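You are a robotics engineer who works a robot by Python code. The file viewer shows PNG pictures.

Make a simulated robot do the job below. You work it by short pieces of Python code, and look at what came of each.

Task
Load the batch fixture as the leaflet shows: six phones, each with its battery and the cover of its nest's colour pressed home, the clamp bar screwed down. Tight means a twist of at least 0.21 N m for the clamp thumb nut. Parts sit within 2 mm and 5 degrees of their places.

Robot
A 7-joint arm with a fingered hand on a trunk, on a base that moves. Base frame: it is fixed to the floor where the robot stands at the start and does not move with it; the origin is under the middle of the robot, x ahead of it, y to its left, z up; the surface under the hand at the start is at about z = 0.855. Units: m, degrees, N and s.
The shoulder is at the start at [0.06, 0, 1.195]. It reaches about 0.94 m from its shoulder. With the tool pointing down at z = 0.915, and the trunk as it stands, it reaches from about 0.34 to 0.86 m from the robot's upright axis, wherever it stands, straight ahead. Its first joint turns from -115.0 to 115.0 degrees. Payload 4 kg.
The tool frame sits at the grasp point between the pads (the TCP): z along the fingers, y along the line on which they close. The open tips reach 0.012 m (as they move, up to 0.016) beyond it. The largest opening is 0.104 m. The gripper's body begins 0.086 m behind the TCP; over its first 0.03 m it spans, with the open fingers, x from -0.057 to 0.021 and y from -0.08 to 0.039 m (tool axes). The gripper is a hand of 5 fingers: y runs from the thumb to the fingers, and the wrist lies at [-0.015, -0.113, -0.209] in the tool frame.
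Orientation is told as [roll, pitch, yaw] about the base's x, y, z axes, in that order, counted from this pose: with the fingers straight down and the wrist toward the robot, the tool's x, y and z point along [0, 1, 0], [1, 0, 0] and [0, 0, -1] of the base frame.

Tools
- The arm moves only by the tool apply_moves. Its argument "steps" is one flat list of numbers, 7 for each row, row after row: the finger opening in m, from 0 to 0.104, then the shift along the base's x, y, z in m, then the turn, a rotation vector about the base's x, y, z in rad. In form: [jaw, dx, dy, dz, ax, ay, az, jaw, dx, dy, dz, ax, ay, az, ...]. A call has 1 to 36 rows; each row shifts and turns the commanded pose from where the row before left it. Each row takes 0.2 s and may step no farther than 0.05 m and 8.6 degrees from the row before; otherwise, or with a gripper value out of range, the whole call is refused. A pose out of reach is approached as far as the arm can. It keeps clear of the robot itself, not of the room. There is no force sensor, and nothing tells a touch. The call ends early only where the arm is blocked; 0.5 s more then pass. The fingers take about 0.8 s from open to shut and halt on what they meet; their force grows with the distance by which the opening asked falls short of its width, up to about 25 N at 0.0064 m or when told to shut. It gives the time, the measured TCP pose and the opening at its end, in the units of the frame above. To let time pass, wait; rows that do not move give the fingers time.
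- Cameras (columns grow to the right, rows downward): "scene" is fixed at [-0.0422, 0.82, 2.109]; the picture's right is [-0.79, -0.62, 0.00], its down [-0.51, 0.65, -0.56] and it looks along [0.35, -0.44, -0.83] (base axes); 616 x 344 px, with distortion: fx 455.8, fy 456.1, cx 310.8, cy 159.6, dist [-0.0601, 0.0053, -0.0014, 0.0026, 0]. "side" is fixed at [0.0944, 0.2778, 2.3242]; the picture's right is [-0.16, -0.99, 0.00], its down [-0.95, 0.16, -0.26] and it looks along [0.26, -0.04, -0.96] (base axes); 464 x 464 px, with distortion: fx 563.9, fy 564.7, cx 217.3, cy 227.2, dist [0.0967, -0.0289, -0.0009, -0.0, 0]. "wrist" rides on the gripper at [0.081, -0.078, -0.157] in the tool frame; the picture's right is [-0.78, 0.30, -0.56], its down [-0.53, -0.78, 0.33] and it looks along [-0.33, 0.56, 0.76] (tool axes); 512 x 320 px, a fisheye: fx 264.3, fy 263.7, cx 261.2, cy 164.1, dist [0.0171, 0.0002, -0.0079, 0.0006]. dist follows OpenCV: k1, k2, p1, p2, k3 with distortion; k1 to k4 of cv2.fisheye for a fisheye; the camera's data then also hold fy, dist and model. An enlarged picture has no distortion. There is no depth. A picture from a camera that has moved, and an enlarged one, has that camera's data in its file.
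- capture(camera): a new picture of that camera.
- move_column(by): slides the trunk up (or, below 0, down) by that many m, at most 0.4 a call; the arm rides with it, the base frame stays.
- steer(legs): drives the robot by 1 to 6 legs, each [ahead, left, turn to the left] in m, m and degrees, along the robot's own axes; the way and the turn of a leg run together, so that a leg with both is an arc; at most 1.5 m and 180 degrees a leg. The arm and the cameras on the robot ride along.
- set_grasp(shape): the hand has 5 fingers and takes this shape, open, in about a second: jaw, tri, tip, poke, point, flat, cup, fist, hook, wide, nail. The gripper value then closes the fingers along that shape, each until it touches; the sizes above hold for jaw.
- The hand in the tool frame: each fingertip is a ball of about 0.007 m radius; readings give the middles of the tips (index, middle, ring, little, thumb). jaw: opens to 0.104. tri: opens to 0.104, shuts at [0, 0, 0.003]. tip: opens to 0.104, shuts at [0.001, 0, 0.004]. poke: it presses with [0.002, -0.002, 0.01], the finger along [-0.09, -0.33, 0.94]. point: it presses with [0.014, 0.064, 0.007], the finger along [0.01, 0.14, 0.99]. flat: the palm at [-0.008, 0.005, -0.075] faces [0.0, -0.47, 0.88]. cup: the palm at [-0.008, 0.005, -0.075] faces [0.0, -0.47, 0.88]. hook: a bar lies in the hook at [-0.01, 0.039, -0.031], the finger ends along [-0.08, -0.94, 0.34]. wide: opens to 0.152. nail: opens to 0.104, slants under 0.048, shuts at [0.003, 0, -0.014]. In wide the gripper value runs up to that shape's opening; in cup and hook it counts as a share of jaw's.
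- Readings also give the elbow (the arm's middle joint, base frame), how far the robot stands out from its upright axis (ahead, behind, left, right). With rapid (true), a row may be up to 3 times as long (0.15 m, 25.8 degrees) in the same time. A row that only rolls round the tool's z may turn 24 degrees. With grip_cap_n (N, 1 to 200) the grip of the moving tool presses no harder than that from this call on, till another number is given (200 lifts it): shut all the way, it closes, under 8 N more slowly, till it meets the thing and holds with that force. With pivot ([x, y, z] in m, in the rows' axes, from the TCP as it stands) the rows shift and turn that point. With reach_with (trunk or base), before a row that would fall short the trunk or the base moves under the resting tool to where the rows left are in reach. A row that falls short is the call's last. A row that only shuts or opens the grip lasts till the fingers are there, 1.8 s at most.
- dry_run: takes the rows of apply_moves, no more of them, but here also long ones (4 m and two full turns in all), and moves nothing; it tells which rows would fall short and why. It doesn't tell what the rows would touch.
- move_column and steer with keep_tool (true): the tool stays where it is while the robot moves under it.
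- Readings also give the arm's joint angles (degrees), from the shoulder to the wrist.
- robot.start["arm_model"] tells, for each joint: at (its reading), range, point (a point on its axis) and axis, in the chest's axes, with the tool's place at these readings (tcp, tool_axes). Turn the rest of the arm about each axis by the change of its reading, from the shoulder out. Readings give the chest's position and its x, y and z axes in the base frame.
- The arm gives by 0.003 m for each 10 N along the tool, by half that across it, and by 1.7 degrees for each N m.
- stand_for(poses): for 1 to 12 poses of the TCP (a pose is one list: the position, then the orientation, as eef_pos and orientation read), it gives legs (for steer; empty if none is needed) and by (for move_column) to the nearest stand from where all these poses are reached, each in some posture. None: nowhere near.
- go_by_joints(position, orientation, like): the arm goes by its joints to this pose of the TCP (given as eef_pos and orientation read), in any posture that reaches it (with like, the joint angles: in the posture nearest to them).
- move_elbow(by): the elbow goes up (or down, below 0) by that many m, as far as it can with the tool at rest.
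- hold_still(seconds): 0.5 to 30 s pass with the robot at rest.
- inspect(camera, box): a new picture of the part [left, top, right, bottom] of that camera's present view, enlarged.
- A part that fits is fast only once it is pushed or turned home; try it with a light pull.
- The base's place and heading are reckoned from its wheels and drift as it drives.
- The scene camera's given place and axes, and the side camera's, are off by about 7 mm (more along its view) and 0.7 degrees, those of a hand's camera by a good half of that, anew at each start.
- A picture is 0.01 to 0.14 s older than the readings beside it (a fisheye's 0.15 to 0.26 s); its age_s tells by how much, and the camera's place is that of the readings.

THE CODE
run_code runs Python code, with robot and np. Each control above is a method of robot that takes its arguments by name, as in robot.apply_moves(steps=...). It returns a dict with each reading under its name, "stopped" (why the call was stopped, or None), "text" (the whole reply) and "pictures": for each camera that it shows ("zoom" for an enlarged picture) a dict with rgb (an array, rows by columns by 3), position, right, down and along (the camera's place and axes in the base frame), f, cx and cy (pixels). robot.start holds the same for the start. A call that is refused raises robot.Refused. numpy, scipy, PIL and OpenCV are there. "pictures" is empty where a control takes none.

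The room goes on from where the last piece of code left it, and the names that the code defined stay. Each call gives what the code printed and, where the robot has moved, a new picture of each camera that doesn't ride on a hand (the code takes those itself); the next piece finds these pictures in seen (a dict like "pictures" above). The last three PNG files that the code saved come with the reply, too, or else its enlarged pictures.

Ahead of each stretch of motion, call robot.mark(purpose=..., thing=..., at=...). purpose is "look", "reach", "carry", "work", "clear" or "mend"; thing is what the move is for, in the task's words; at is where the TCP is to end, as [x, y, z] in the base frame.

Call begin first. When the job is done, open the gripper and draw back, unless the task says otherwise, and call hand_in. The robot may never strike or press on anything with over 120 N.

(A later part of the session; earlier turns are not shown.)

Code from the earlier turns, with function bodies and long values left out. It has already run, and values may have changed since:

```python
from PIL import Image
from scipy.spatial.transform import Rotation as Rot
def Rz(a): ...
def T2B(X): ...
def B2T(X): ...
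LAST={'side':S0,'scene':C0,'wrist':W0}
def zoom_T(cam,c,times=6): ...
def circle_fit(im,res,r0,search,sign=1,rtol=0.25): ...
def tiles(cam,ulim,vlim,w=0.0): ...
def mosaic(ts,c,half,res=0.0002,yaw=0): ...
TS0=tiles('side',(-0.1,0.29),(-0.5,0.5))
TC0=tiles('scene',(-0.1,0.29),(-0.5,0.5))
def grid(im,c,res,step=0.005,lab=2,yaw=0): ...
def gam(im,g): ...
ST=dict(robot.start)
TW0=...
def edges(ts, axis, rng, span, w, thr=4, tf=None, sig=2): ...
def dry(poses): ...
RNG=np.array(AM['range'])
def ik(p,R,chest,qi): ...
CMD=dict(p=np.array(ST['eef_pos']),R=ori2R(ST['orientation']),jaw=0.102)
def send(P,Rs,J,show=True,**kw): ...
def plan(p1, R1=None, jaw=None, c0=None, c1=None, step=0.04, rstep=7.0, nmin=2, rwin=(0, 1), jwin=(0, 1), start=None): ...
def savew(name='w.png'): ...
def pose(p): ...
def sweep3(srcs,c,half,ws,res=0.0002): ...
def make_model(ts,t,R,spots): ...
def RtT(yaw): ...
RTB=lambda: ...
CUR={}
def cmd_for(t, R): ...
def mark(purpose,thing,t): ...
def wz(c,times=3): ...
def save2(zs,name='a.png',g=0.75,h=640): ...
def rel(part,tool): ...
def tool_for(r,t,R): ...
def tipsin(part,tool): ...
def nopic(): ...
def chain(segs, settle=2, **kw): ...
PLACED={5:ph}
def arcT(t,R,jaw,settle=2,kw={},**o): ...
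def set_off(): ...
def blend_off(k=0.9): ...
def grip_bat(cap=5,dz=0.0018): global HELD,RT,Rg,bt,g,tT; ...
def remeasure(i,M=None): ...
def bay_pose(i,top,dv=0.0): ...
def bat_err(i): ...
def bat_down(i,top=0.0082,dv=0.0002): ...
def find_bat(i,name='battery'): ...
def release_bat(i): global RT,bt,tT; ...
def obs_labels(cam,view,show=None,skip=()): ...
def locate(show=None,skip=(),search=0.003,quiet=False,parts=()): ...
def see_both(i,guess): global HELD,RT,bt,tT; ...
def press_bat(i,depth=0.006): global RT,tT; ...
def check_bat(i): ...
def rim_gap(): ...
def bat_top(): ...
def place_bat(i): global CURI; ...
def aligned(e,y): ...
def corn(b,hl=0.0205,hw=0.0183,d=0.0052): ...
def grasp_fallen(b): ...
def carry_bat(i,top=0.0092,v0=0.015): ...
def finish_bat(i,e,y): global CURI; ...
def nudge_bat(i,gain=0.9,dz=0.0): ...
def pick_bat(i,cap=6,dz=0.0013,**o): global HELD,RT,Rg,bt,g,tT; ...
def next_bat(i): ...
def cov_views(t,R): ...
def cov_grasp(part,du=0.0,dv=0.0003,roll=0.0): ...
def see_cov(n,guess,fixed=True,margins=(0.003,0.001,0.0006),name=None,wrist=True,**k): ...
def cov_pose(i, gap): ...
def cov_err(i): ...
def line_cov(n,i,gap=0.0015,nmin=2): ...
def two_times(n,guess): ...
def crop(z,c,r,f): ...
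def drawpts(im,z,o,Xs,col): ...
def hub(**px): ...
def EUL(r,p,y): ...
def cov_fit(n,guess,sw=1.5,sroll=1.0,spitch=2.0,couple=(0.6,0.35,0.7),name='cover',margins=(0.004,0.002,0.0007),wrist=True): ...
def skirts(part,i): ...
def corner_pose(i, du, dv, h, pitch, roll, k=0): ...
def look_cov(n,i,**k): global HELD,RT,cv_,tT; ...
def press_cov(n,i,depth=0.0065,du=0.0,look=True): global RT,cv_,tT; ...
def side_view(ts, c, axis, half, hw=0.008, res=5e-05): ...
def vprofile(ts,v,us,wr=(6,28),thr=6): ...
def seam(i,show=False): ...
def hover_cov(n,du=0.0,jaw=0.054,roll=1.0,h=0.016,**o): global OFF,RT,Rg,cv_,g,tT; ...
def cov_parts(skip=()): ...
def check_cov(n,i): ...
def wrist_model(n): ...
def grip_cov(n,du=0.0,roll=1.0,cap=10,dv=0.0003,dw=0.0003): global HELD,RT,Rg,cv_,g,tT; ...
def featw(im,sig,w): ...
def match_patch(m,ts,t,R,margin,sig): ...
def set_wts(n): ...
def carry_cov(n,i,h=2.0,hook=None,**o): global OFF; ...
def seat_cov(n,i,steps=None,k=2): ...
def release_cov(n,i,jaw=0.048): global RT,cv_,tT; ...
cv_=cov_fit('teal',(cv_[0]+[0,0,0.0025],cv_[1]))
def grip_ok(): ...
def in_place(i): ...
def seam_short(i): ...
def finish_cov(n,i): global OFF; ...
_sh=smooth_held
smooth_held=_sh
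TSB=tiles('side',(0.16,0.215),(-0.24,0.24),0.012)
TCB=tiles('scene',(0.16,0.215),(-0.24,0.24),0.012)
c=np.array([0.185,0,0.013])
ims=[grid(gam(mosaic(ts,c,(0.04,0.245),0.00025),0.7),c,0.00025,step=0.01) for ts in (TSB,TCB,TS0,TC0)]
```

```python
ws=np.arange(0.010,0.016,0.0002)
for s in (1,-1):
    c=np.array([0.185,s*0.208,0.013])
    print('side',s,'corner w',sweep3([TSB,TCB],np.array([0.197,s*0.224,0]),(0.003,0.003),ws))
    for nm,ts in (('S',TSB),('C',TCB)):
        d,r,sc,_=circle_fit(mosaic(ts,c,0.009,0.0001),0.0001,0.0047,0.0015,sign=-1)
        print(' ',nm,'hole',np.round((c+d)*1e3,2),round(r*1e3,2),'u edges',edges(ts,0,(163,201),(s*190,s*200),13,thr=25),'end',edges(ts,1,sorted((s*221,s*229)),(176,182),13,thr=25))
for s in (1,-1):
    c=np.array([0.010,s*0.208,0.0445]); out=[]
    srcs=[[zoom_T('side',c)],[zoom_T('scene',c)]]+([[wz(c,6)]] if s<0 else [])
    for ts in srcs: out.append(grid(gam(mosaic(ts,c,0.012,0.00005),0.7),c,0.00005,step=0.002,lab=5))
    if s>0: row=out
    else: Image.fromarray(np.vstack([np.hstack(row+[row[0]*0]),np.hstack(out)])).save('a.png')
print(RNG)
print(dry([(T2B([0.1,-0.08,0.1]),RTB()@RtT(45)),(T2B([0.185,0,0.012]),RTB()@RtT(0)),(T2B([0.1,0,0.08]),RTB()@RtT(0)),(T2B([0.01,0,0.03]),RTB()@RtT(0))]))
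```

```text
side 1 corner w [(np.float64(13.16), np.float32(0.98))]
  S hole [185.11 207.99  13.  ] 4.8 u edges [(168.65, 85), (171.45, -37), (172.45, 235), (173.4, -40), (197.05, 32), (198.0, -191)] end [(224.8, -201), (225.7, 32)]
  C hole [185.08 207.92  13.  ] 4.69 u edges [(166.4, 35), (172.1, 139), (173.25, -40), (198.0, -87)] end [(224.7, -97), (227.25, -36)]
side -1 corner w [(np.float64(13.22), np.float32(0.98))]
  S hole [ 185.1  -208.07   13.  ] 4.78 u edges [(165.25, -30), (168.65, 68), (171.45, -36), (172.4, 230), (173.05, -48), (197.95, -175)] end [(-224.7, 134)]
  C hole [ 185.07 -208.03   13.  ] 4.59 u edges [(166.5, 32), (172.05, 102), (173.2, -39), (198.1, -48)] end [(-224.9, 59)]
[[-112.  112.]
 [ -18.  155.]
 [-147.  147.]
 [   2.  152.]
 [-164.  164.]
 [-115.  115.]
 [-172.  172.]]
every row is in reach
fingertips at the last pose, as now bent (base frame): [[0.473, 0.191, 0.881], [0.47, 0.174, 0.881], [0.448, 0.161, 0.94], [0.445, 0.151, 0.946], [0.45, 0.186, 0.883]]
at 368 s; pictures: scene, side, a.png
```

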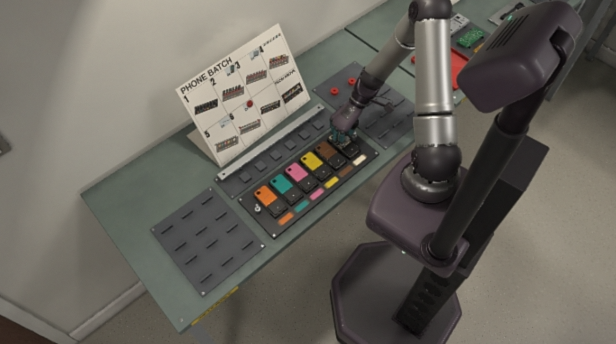

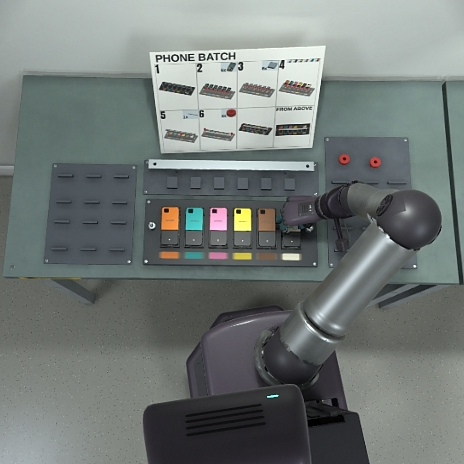

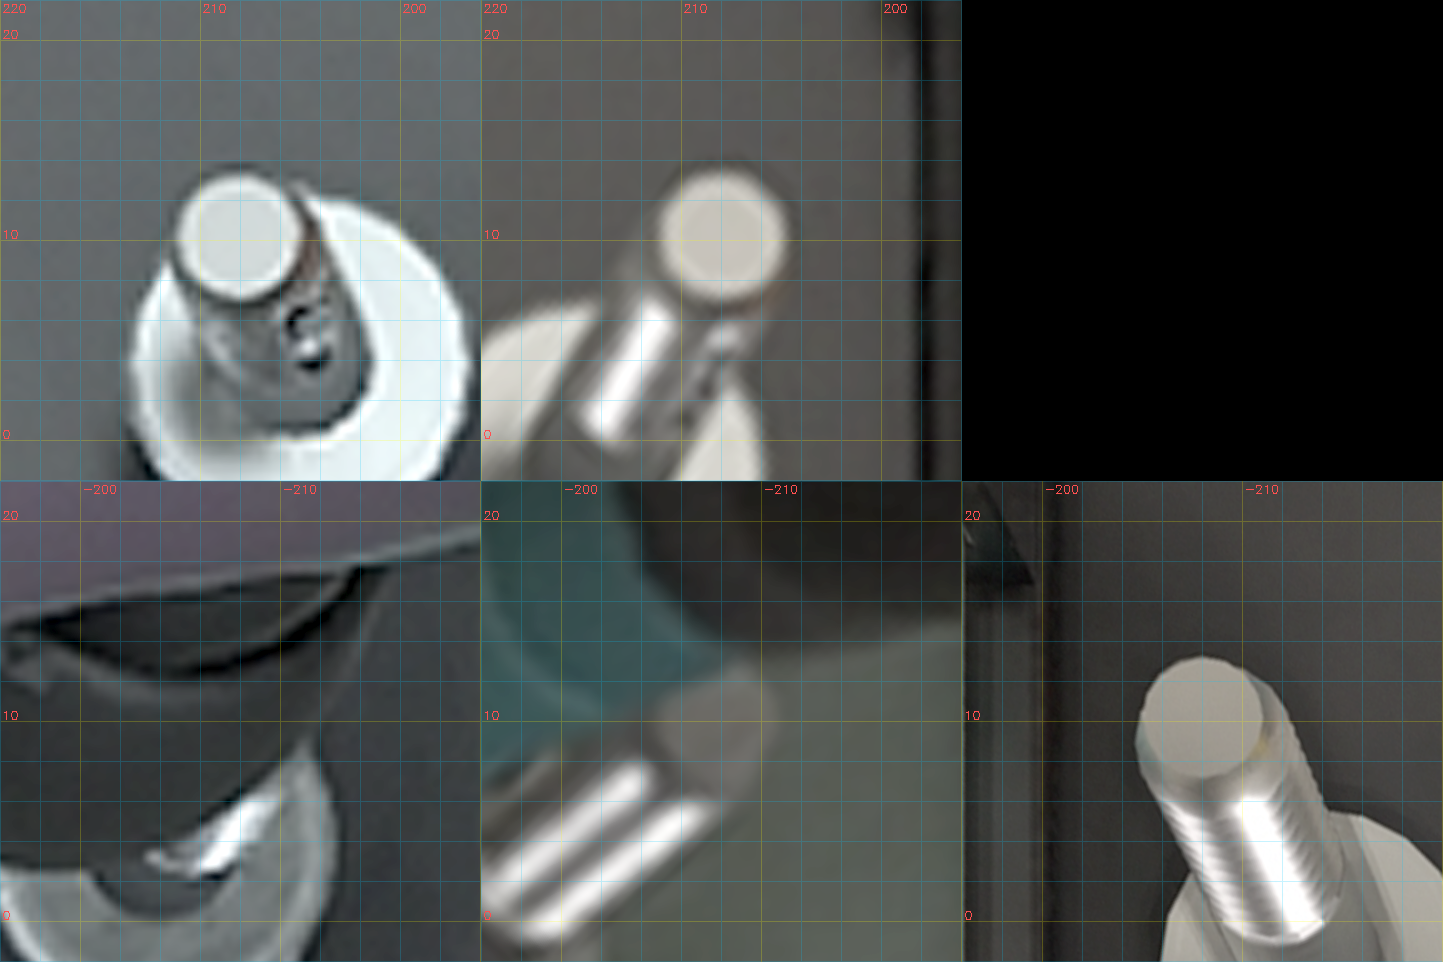

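```python
BAR0=(np.array([0.1851,0.0,0.01315]),Rz(0))
SP_B=[(0,s*208,0,6.5,6.5) for s in (1,-1)]+[(a*12.2,s*224,0,2.6,2.6) for s in (1,-1) for a in (1,-1)]+[(12.9,v,0,1.8,8) for v in (180,100,-100,-180)]
MBAR={'scene':make_model(TCB,*BAR0,SP_B),'side':make_model(TSB,*BAR0,SP_B)}
def bar_views(cam,t,R): return [zoom_T(cam,t+R@[0,v,0]) for v in (0.165,-0.165)]
def see_bar(guess,margins=(0.006,0.002,0.0007),sroll=2.0,name='bar',holes=True):
    vs=[(MBAR[c][0 if holes else 2:],bar_views(c,*guess)) for c in ('scene','side')]
    return est2(vs,*guess,sz=0.005,stilt=sroll,margins=margins,minncc=0.8,name=name)
print(see_bar(BAR0))
OFF=np.array([0.0,-0.002,0.0]); set_off()
Rbar=EUL(0,-1.3,0)@RtT(0); gbar=np.array([0.1851,0.0,0.0115])
mark('reach','clamp bar',gbar)
arcT(gbar+[0,0,0.018],Rbar,0.037,settle=4,v0=0.025,h0=0.045,h1=0.04,v1=0.012,jwin=(0.25,0.75),rwin=(0.12,0.85),step=0.035)
tT,RT=locate(); tipsin(BAR0,(tT,RT))
c5=check_cov('cream',5)
savew('w.png'); save2([zoom_T('scene',PLACED[5][0]),zoom_T('scene',gbar)],'a.png',g=0.6,h=500)
```

```text
bar t [185.03   0.03  13.45] rpy [ 0.    0.17 -0.02] n 20 ['sc', 'si'] med/max 0.04 0.13 sd [0.08 0.05 0.14] [0.03 0.29 0.02]
(array([0.185 , 0.    , 0.0135]), array([[ 1.    ,  0.0004,  0.0029],
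       [-0.0004,  1.    , -0.0001],
       [-0.0029,  0.0001,  1.    ]]))
t 373.7 rows 26 T [185.2363   1.1969  28.192 ] err [ 0.1363 -0.8031 -1.308 ] rot [ 0.001  -0.3     0.0999] w 0.0359 q [-26.5, 53.9, -26.4, 107.6, 161.8, 15.1, -134.0]
view 147  + 0 | tool [185.08   1.3   28.43] [-0.11 -1.5  -0.02] tool-cmd [-0.02 -0.7  -1.07] [-0.11 -0.2   0.08]
tips in part [array([25.7,  9.4, 11.5]), array([25.7, -7.6, 11.5]), array([-25.1,   1.6,  11.7])] 0.0359
check cream t [  10.59 -160.71   20.15] rpy [ 0.04 -0.06  0.16] wobble [-0.  0.  0.] sd [0.09 0.09 0.21 0.73 0.21 0.11] max 0.35 sc0 sc1 sc2 sc3 sc4 sc5 si0 si1 si2 si3 si4 si5
at 374 s; pictures: scene, side, w.png, a.png
```

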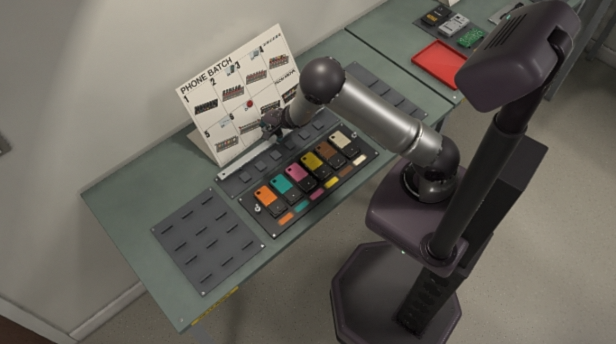

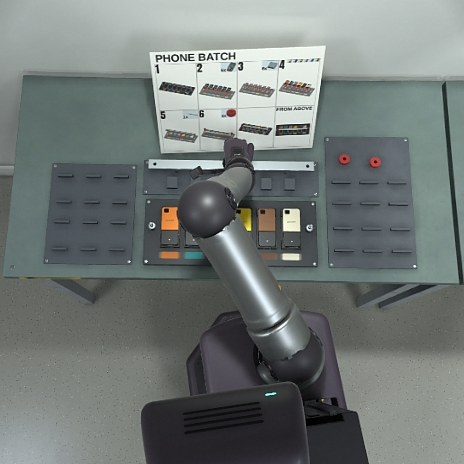

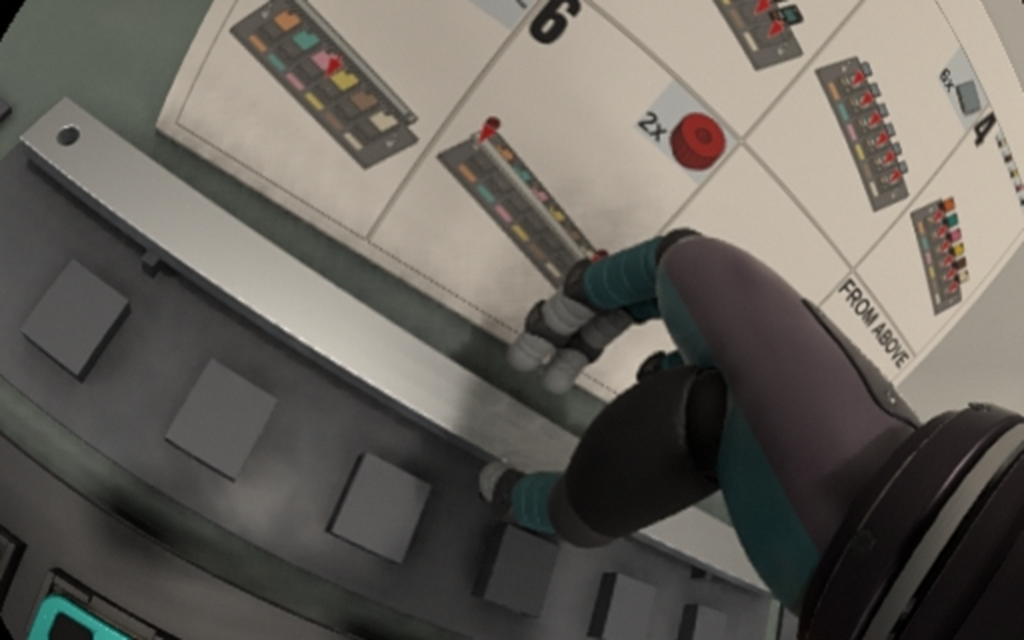

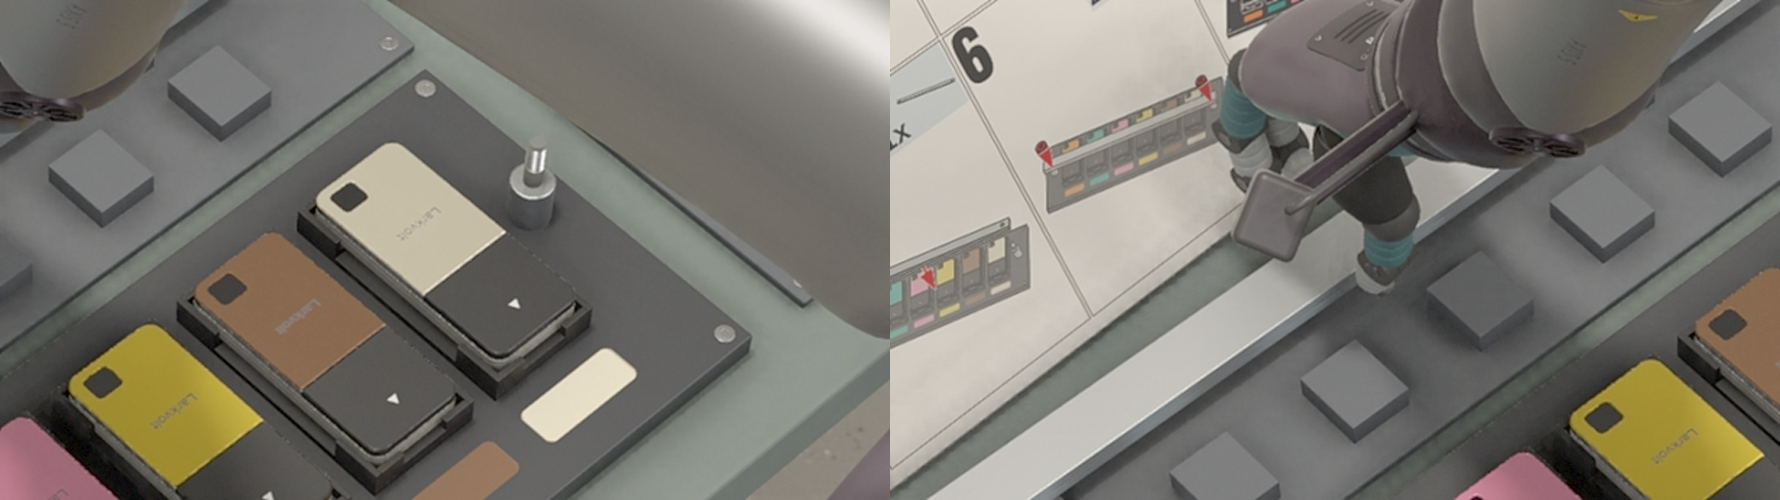

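```python
zs=[wz(np.array([0.185,v,0.013]),5) for v in (0.2,0.12,0.05)]
for v in (190,120,50): print(v,edges(zs,0,(160,203),(v-5,v+5),13.15,thr=12))
c=np.array([0.1851,0.208,0.01315]); d,r,sc,_=circle_fit(mosaic(zs,c,0.009,0.0001),0.0001,0.0047,0.003,sign=-1); print('hole off',d*1e3,r*1e3,sc)
Rb_=RTB()@Rbar
print(dry([(T2B([0.185,0,0.0115]),Rb_),(T2B([0.185,0,0.04]),Rb_),(T2B([0.15,0,0.07]),Rb_),(T2B([0.1,0,0.08]),Rb_),(T2B([0.04,0,0.075]),Rb_),(T2B([0.01,0,0.06]),Rb_),(T2B([0.01,0,0.03]),Rb_)]))
q=np.array(ST['joint angles']); ch=np.array(ST['chest position']); print(ST['elbow'],ch)
for X in ([0.185,0,0.0115],[0.15,0,0.07],[0.1,0,0.08],[0.04,0,0.075],[0.01,0,0.06],[0.01,0,0.03]):
    q,e=ik(T2B(X),Rb_,ch,q); print(X,q.round(0),round(e,2))
nopic()
```

```text
190 [(165.1, -29), (168.5, 70), (172.4, 229), (172.9, -111), (198.1, -89)]
120 [(165.15, -34), (168.55, 106), (172.55, 324), (172.95, -111), (198.15, -191)]
50 [(165.2, -34), (168.6, 104), (172.55, 321), (173.0, -133), (198.15, -192)]
hole off [ 0.102  -0.6359  0.    ] 4.74367096102379 0.9428448
every row is in reach
fingertips at the last pose, as now bent (base frame): [[0.486, 0.187, 0.891], [0.483, 0.171, 0.891], [0.447, 0.161, 0.949], [0.444, 0.15, 0.955], [0.434, 0.188, 0.891]]
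[0.3627, 0.2527, 1.4016] [0.0521 0.1275 1.1954]
[0.185, 0, 0.0115] [-43.  69. -49. 106. 135.  27. -89.] 0.01
[0.15, 0, 0.07] [-52.  62. -57. 115. 126.  30. -81.] 0.0
[0.1, 0, 0.08] [-61.  62. -63. 125. 129.  34. -81.] 0.0
[0.04, 0, 0.075] [-73.  69. -67. 135. 134.  41. -78.] 0.0
[0.01, 0, 0.06] [-79.  76. -67. 139. 139.  45. -74.] 0.0
[0.01, 0, 0.03] [-80.  85. -64. 137. 145.  49. -71.] 0.0
at 374 s; pictures: scene, side, a.png
```

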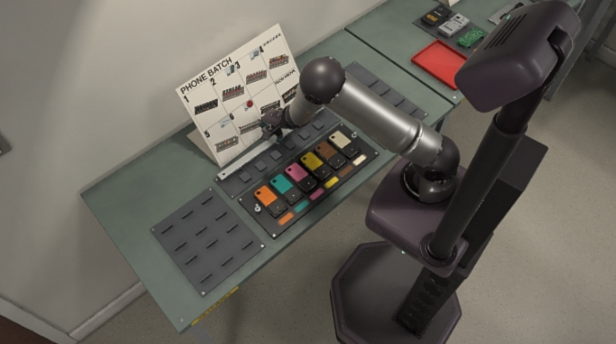

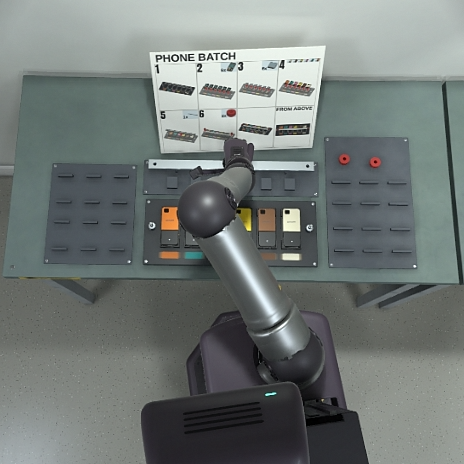

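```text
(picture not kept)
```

```python
CUR['t']=CUR['t']+[0,0.0005,0]
OFF=np.array([0.0,-0.0012,-0.0004]); blend_off(0.6)
p,Rb=cmd_for(gbar+[0,0.0002,0],Rbar); jaw=CMD['jaw']
P,Rs,J=plan(p,Rb,jaw,step=0.008)
send(P+[p]*5,Rs+[Rb]*5,J+[jaw,jaw,0.0,0.0,0.0],grip_cap_n=20)
tT,RT=locate(); bar=see_bar(BAR0); tipsin(bar,(tT,RT)); HELD=rel(bar,(tT,RT))
save2([wz(gbar,4),zoom_T('scene',gbar)],'a.png',g=0.6)
```

```text
t 376.5 rows 8 T [186.1504  -1.1832  11.792 ] err [ 1.0331 -2.184  -0.4552] rot [-0.1052 -0.4961  0.0903] w 0.0189 q [-28.7, 57.6, -29.3, 106.8, 158.3, 17.5, -127.5]
view 148  + 0 | tool [185.63  -2.03  10.73] [-0.22 -1.52 -0.16] tool-cmd [ 0.51 -3.03 -1.52] [-0.32 -0.42 -0.07]
bar t [184.73   0.01  13.42] rpy [0.02 0.1  0.03] n 15 ['sc', 'si'] med/max 0.04 0.07 sd [0.12 0.06 0.29] [0.07 0.38 0.03]
tips in part [array([18.1,  6.1, -6.6]), array([ 17.7, -10.3,  -6.3]), array([-16.9,  -2.1,  -7.1])] 0.0189
at 377 s; pictures: scene, side, a.png
```

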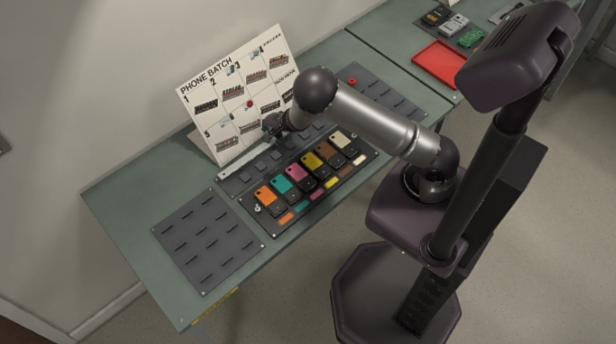

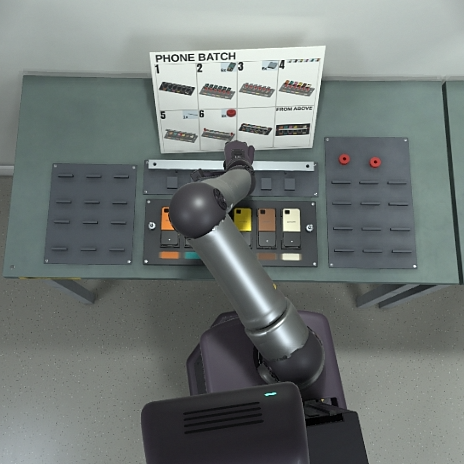

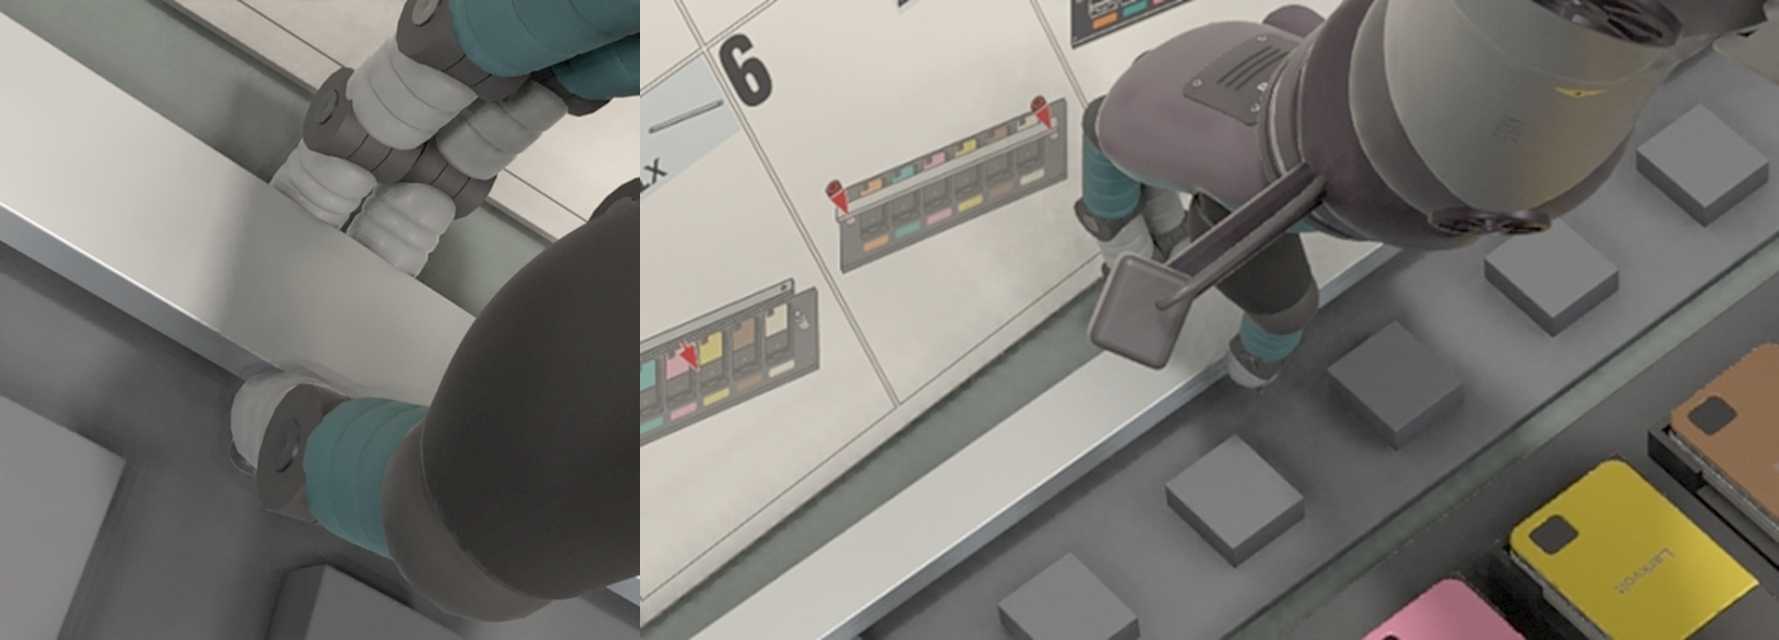

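```python
STUD=np.array([0.0101,0.0,0.0447])
def bar_pose(gap,du=0.0,dv=0.0,roll=0.0,yaw=0.0): return STUD+[du,dv,gap+0.010],EUL(roll,0,yaw)
def bar_err(b):
    for nm,s in (('left',1),('right',-1)):
        X=b[0]+b[1]@[0,s*0.208,-0.010]; print(' ',nm,'hole - stud tip',np.round((X-STUD-[0,s*0.208,0])*1e3,2))
OFF=np.array([0.0,-0.002,-0.0008]); set_off()
HELD=rel((np.r_[bar[0][:2],0.01315],Rz(0)),(CUR['t'],CUR['R']))
t1,R1=tool_for(HELD,*bar_pose(0.009))
mark('carry','clamp bar onto the studs',tool_for(HELD,*bar_pose(-0.023))[0])
arcT(t1,R1,0.0,settle=5,v0=0.02,h0=0.045,h1=0.025,v1=0.003,step=0.02,first=0.003,acc=0.004,last=0.002,dec=0.004)
tT,RT=locate(); bar=see_bar(bar_pose(0.009),margins=(0.012,0.003,0.0007)); tipsin(bar,(tT,RT)); bar_err(bar)
savew('w.png'); save2([zoom_T(c,np.array([0.01,s*0.2,0.05])) for s in (1,-1) for c in ('scene','side')],'a.png',g=0.7,h=350)
```

```text
t 380.8 rows 21 T [10.5184 -0.4647 62.992 ] err [ 0.0298 -1.4538  0.1948] rot [-0.0046  0.1038 -0.0073] w 0.0196 q [-68.0, 57.5, -55.9, 138.9, 150.7, 33.6, -99.8]
view 149 Bnl Ffl L1 L2  + 0 | tool [ 9.92 -0.85 62.05] [ 0.17 -1.03 -0.06] tool-cmd [-0.57 -1.84 -0.74] [0.07 0.08 0.04]
bar t [ 9.79 -0.61 64.22] rpy [-0.4   1.59 -0.47] n 17 ['sc', 'si'] med/max 0.12 0.24 sd [0.08 0.07 0.2 ] [0.04 0.48 0.02]
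tips in part [array([17.4,  8.1, -5.7]), array([ 17.6, -10. ,  -5.5]), array([-18.3,  -0.9,  -5.7])] 0.0196
  left hole - stud tip [ 1.08 -0.69  8.06]
  right hole - stud tip [-2.25 -0.67 10.98]
at 381 s; pictures: scene, side, w.png, a.png
```

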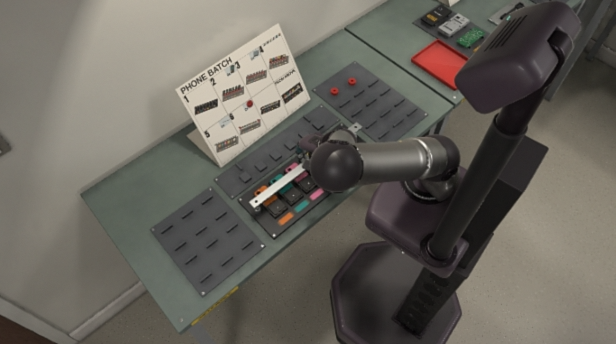

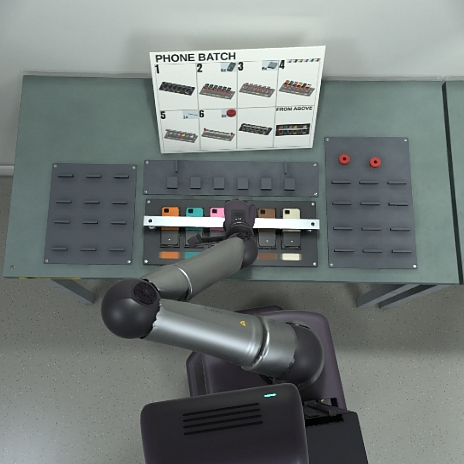

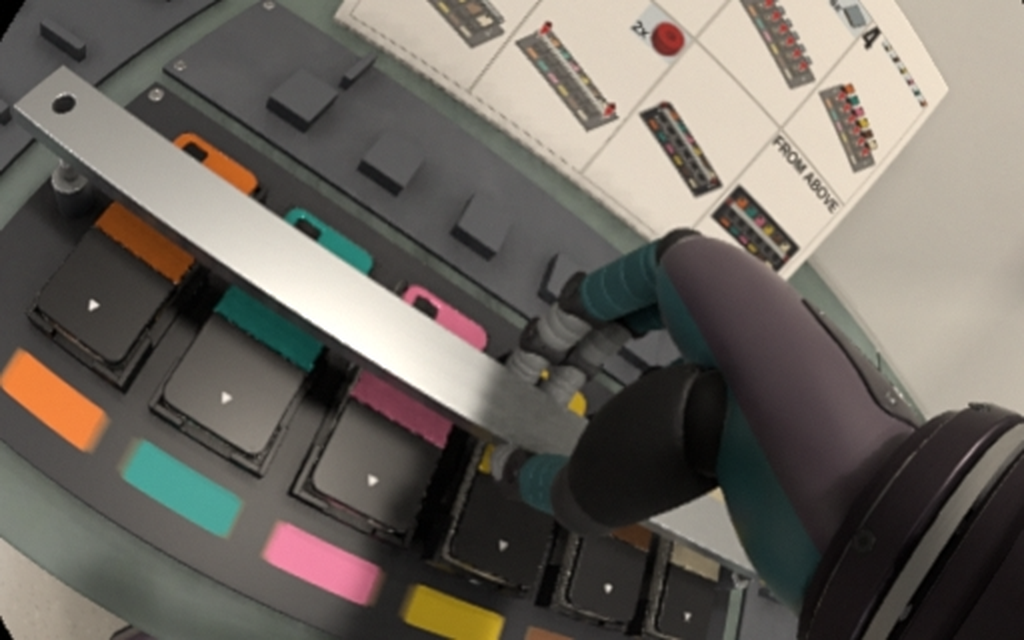

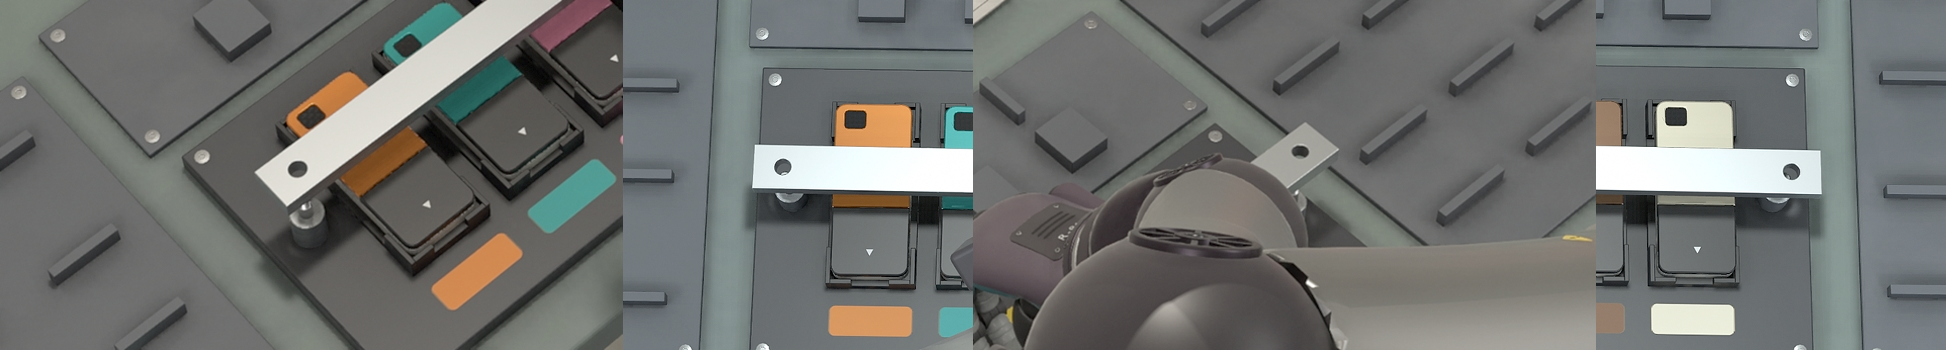

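```python
def wrist_hole(b):
    c=b[0]+b[1]@[0,0.208,0]; d,r,sc,_=circle_fit(mosaic([wz(c,6)],c,0.009,0.0001),0.0001,0.0047,0.003,sign=-1); print('  wrist: left hole off by',np.round(d[:2]*1e3,2),round(sc,2))
wrist_hole(bar)
def bar_step(gap,roll,nmin=3,k=0.0,settle=5,du=0.0,dv=0.0):
    global HELD,tT,RT,bar
    HELD=rel(bar,(tT,RT))
    if k: blend_off(k)
    e=Rot.from_matrix(bar[1]).as_euler('xyz',degrees=True); t,R=bar_pose(gap,du,dv,roll=roll); R=R@EUL(0,e[1]*0.5,0); t=t+(np.array([0,0,-0.01])-R@[0,0,-0.01])
    chain([(*tool_for(HELD,t,R),0.0,dict(nmin=nmin,step=0.004))],settle=settle)
    tT,RT=locate(); bar=see_bar((t,R),margins=(0.005,0.002,0.0007)); tipsin(bar,(tT,RT)); bar_err(bar); wrist_hole(bar)
OFF=np.array([-0.0003,-0.0018,-0.0007])
bar_step(0.003,-0.4,k=0.5)
save2([zoom_T(c,np.array([0.01,s*0.2,0.05])) for s in (1,-1) for c in ('scene','side')],'a.png',g=0.7,h=350)
```

```text
wrist: left hole off by [0.06 0.12] 0.99
t 382.5 rows 8 T [11.5185  0.2135 56.292 ] err [ 0.618  -1.4345  0.0293] rot [-0.0032  0.0964 -0.0406] w 0.0196 q [-70.0, 62.1, -57.2, 138.8, 150.8, 36.7, -96.2]
view 150 Bnl Ffl L1 L2  + 0 | tool [10.25  0.08 55.94] [ 0.11 -1.83  0.42] tool-cmd [-0.65 -1.56 -0.32] [0.01 0.07 0.08]
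bar t [10.19  0.3  58.26] rpy [-0.49  1.15  0.06] n 16 ['sc', 'si'] med/max 0.07 0.28 sd [0.07 0.06 0.18] [0.04 0.46 0.02]
tips in part [array([17.4,  8.1, -5.7]), array([ 17.6, -10. ,  -5.5]), array([-18.3,  -0.9,  -6. ])] 0.0196
  left hole - stud tip [-0.38  0.21  1.79]
  right hole - stud tip [0.16 0.22 5.34]
  wrist: left hole off by [-0.23 -0.19] 0.99
at 383 s; pictures: scene, side, a.png
```

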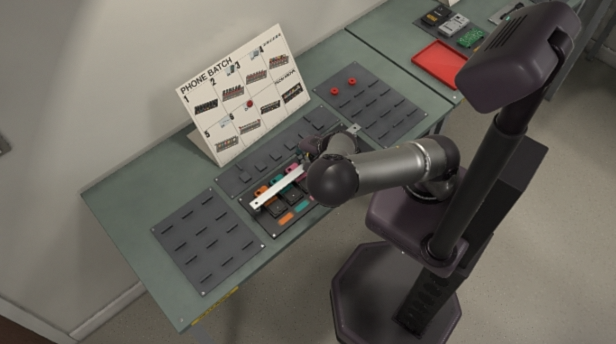

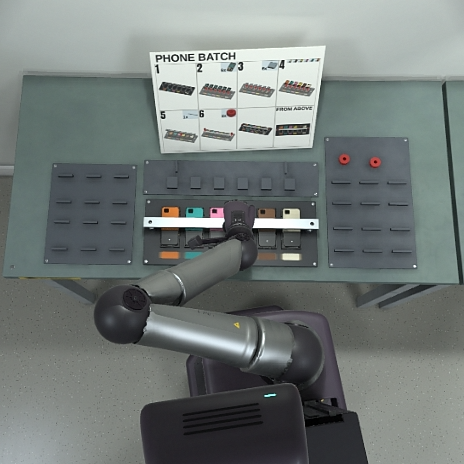

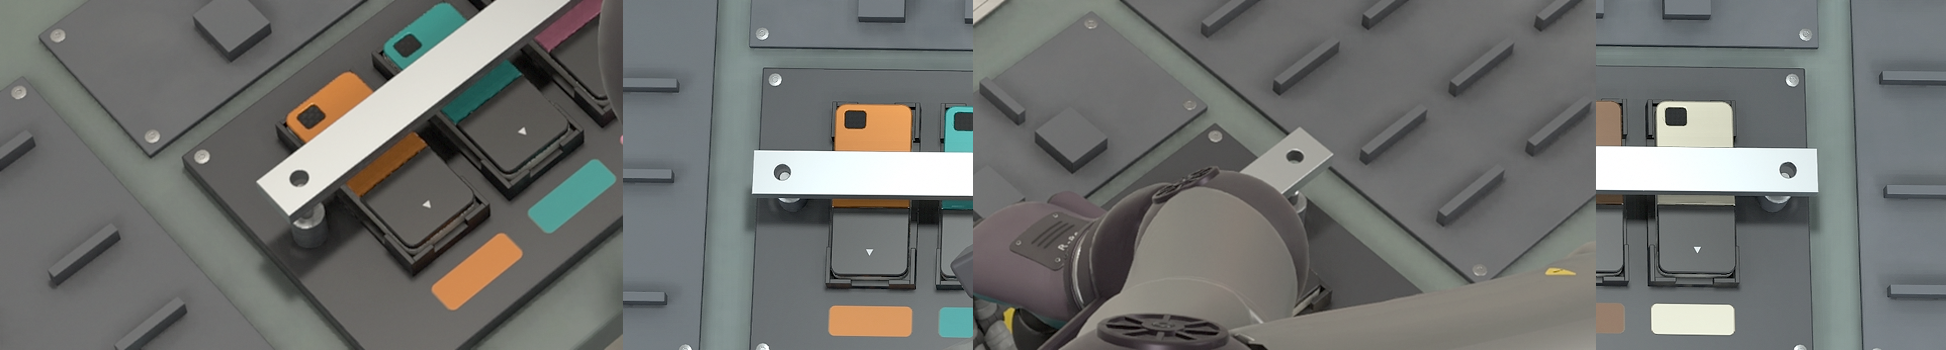

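```python
HELD=rel(bar,(tT,RT))
def bar_tool(gap,roll,pitch=0.3):
    t,R=bar_pose(gap,roll=roll); R=R@EUL(0,pitch,0); t=t+(np.array([0,0,-0.01])-R@[0,0,-0.01]); return tool_for(HELD,t,R)
gaps=[0.0015,-0.0005,-0.003,-0.006,-0.0095,-0.013,-0.016,-0.019,-0.021,-0.0224,-0.023]
PR=[cmd_for(*bar_tool(g_,-0.45*np.clip((g_+0.018)/0.012,0,1))) for g_ in gaps]
send([a for a,_ in PR]+[PR[-1][0]]*3,[b for _,b in PR]+[PR[-1][1]]*3,[0.0]*(len(PR)+3))
tT,RT=locate(); bar=see_bar(bar_pose(-0.023),margins=(0.005,0.002,0.0007),holes=False); tipsin(bar,(tT,RT)); bar_err(bar)
save2([zoom_T(c,np.array([0.01,s*0.2,0.03])) for s in (1,-1) for c in ('scene','side')],'a.png',g=0.7,h=350)
```

```text
t 385.4 rows 14 T [10.2539 -0.1041 31.292 ] err [-0.6435 -1.4718  1.595 ] rot [ 0.1126 -0.1529  0.0558] w 0.0196 q [-71.0, 71.5, -55.0, 137.8, 157.0, 42.2, -93.3]
view 151 Bnl Ffl L1 L2  + 0 | tool [10.54 -0.41 30.3 ] [ 0.67 -2.9   0.34] tool-cmd [-0.36 -1.78  0.61] [ 0.08 -0.15  0.09]
bar t [10.51 -0.2  32.18] rpy [-0.11 -0.23  0.  ] n 14 ['sc', 'si'] med/max 0.1 0.21 sd [0.08 0.07 0.19] [0.04 0.46 0.02]
tips in part [array([17.2,  8.1, -5.4]), array([ 17.4, -10. ,  -5.2]), array([-18.4,  -0.9,  -5.4])] 0.0196
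  left hole - stud tip [  0.44  -0.22 -22.91]
  right hole - stud tip [  0.47  -0.22 -22.14]
at 385 s; pictures: scene, side, a.png
```

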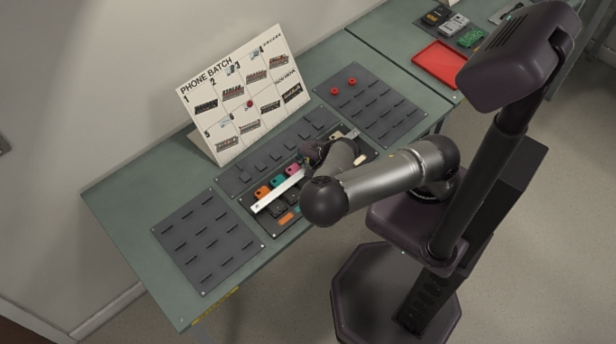

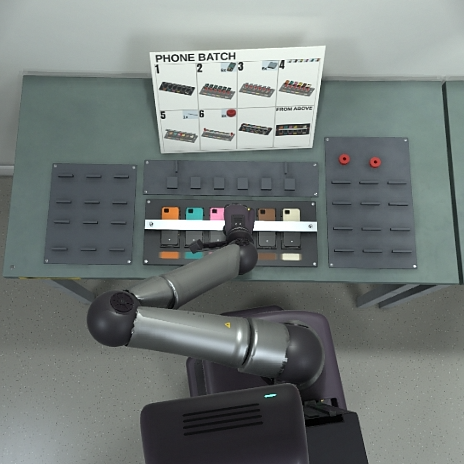

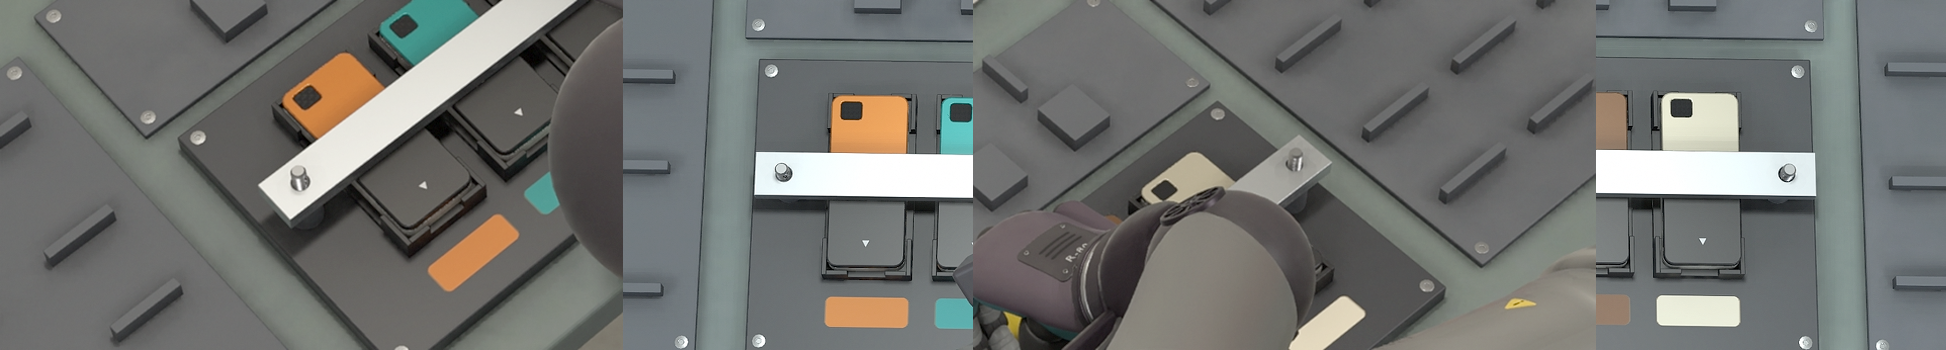

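```python
NG=[np.array([0.209,-0.309,0.009]),np.array([0.2005,-0.3925,0.009])]
ws=np.arange(0.005,0.014,0.0002); ims=[]
for c in NG:
    srcs=[[zoom_T('side',c)],[zoom_T('scene',c)],TW0]
    for nm,ts in zip('SCW',srcs):
        d,r,sc,_=circle_fit(mosaic(ts,c,0.008,0.0001),0.0001,0.0042,0.002,sign=-1); cp=B2T(pose(ts[0])[0]); k=(c-cp)[:2]/(cp-c)[2]
        print(nm,'hole',np.round((c+d)*1e3,2),round(r*1e3,2),'k',k.round(3))
        ims.append(grid(gam(mosaic(ts,c,0.026,0.0001),0.7),c,0.0001))
Image.fromarray(np.vstack([np.hstack(ims[:3]),np.hstack(ims[3:])])).save('a.png')
print(ST["joints allow a turn about the tool's z of"],ST['elbow'])
```

```text
S hole [ 208.57 -308.8     9.  ] 4.4 k [ 0.395 -0.235]
C hole [ 208.23 -308.42    9.  ] 4.21 k [ 0.644 -0.684]
W hole [ 208.39 -309.13    9.  ] 4.34 k [ 0.461 -0.098]
S hole [ 200.19 -391.93    9.  ] 4.39 k [ 0.389 -0.293]
C hole [ 200.16 -391.65    9.  ] 4.26 k [ 0.637 -0.752]
W hole [ 200.17 -392.16    9.  ] 4.33 k [ 0.443 -0.276]
[320.0, -120.0] [0.2203, 0.4413, 1.3055]
at 385 s; pictures: a.png
```

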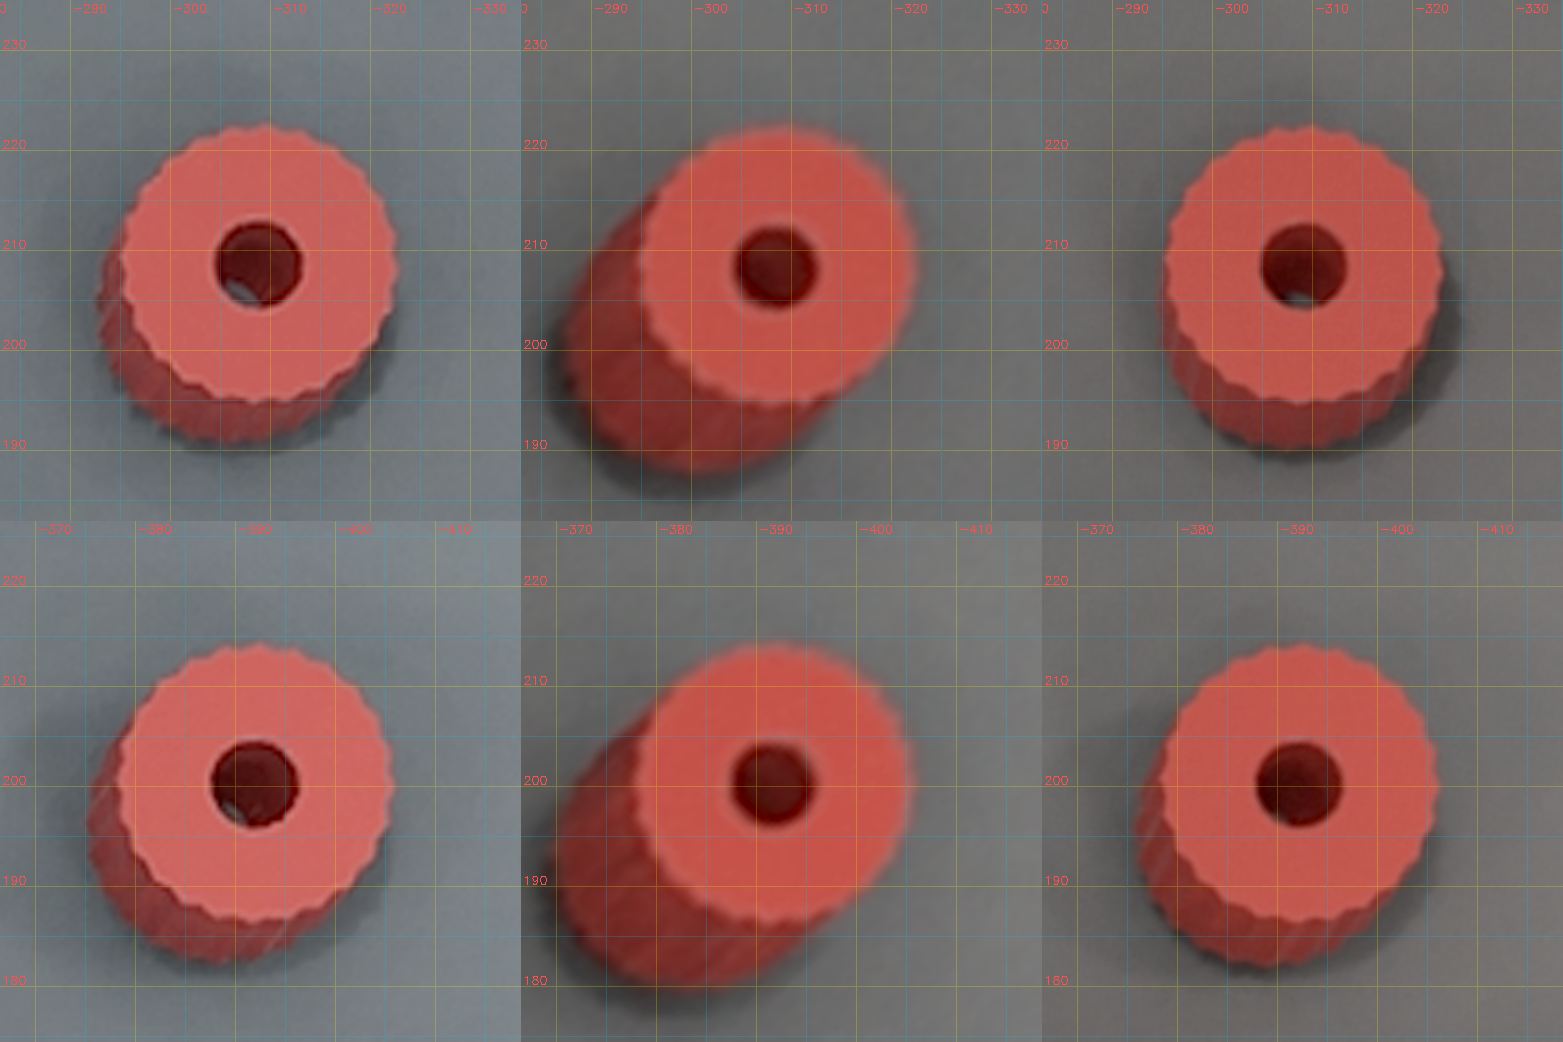

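```python
NUT=[np.array([0.2089,-0.3091,0.008]),np.array([0.20065,-0.39235,0.008])]
SL=np.array([0.0101,0.208,0]); SR=np.array([0.0101,-0.208,0])
def B(t,yaw): return (T2B(np.array(t,float)),RTB()@RtT(yaw))
for y0 in (90,120,150):
  for nm,S,N in (('left',SL,NUT[0]),('right',SR,NUT[0])):
    poses=[B([0.01,0,0.08],0),B([0.11,-0.15,0.11],y0/2),B(N+[0,0,0.05],y0),B(N,y0),B(N+[0,0,0.07],y0),B(S+[0,0,0.09],y0),B(S+[0,0,0.05],y0)]+[B(S+[0,0,0.047],y) for y in range(y0-30,y0-421,-30)]
    print(y0,nm,dry(poses)[:700],'\n')
```

```text
90 left would fall short: row 21 (row 21: joint 5, 7 at its end (1 is at the shoulder); short by 0.001 m and 26.0 degrees; another posture of the arm reaches the last pose; with reach_with the robot looks for a place from which the rows are in reach)
fingertips at the last pose, as now bent (base frame): [[0.509, 0.403, 0.904], [0.515, 0.386, 0.904], [0.5, 0.365, 0.973], [0.503, 0.353, 0.978], [0.479, 0.382, 0.905]] 

90 right every row is in reach
fingertips at the last pose, as now bent (base frame): [[0.439, -0.007, 0.904], [0.445, -0.024, 0.904], [0.43, -0.045, 0.973], [0.433, -0.057, 0.978], [0.409, -0.028, 0.905]] 

120 left every row is in reach
fingertips at the last pose, as now bent (base frame): [[0.5, 0.408, 0.904], [0.514, 0.396, 0.904], [0.512, 0.371, 0.973], [0.52, 0.361, 0.978], [0.485, 0.375, 0.905]] 

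120 right every row is in reach
fingertips at the last pose, as now bent (base frame): [[0.43, -0.002, 0.904], [0.444, -0.014, 0.904], [0.442, -0.04, 0.973], [0.45, -0.049, 0.978], [0.415, -0.035, 0.905]] 

150 left every row is in reach
fingertips at the last pose, as now bent (base frame): [[0.491, 0.408, 0.904], [0.508, 0.405, 0.904], [0.519, 0.381, 0.973], [0.531, 0.377, 0.978], [0.493, 0.372, 0.905]] 

150 right every row is in reach
fingertips at the last pose, as now bent (base frame): [[0.42, -0.003, 0.904], [0.438, -0.006, 0.904], [0.449, -0.029, 0.973], [0.461, -0.033, 0.978], [0.423, -0.039, 0.905]]
at 385 s; pictures: scene, side
```

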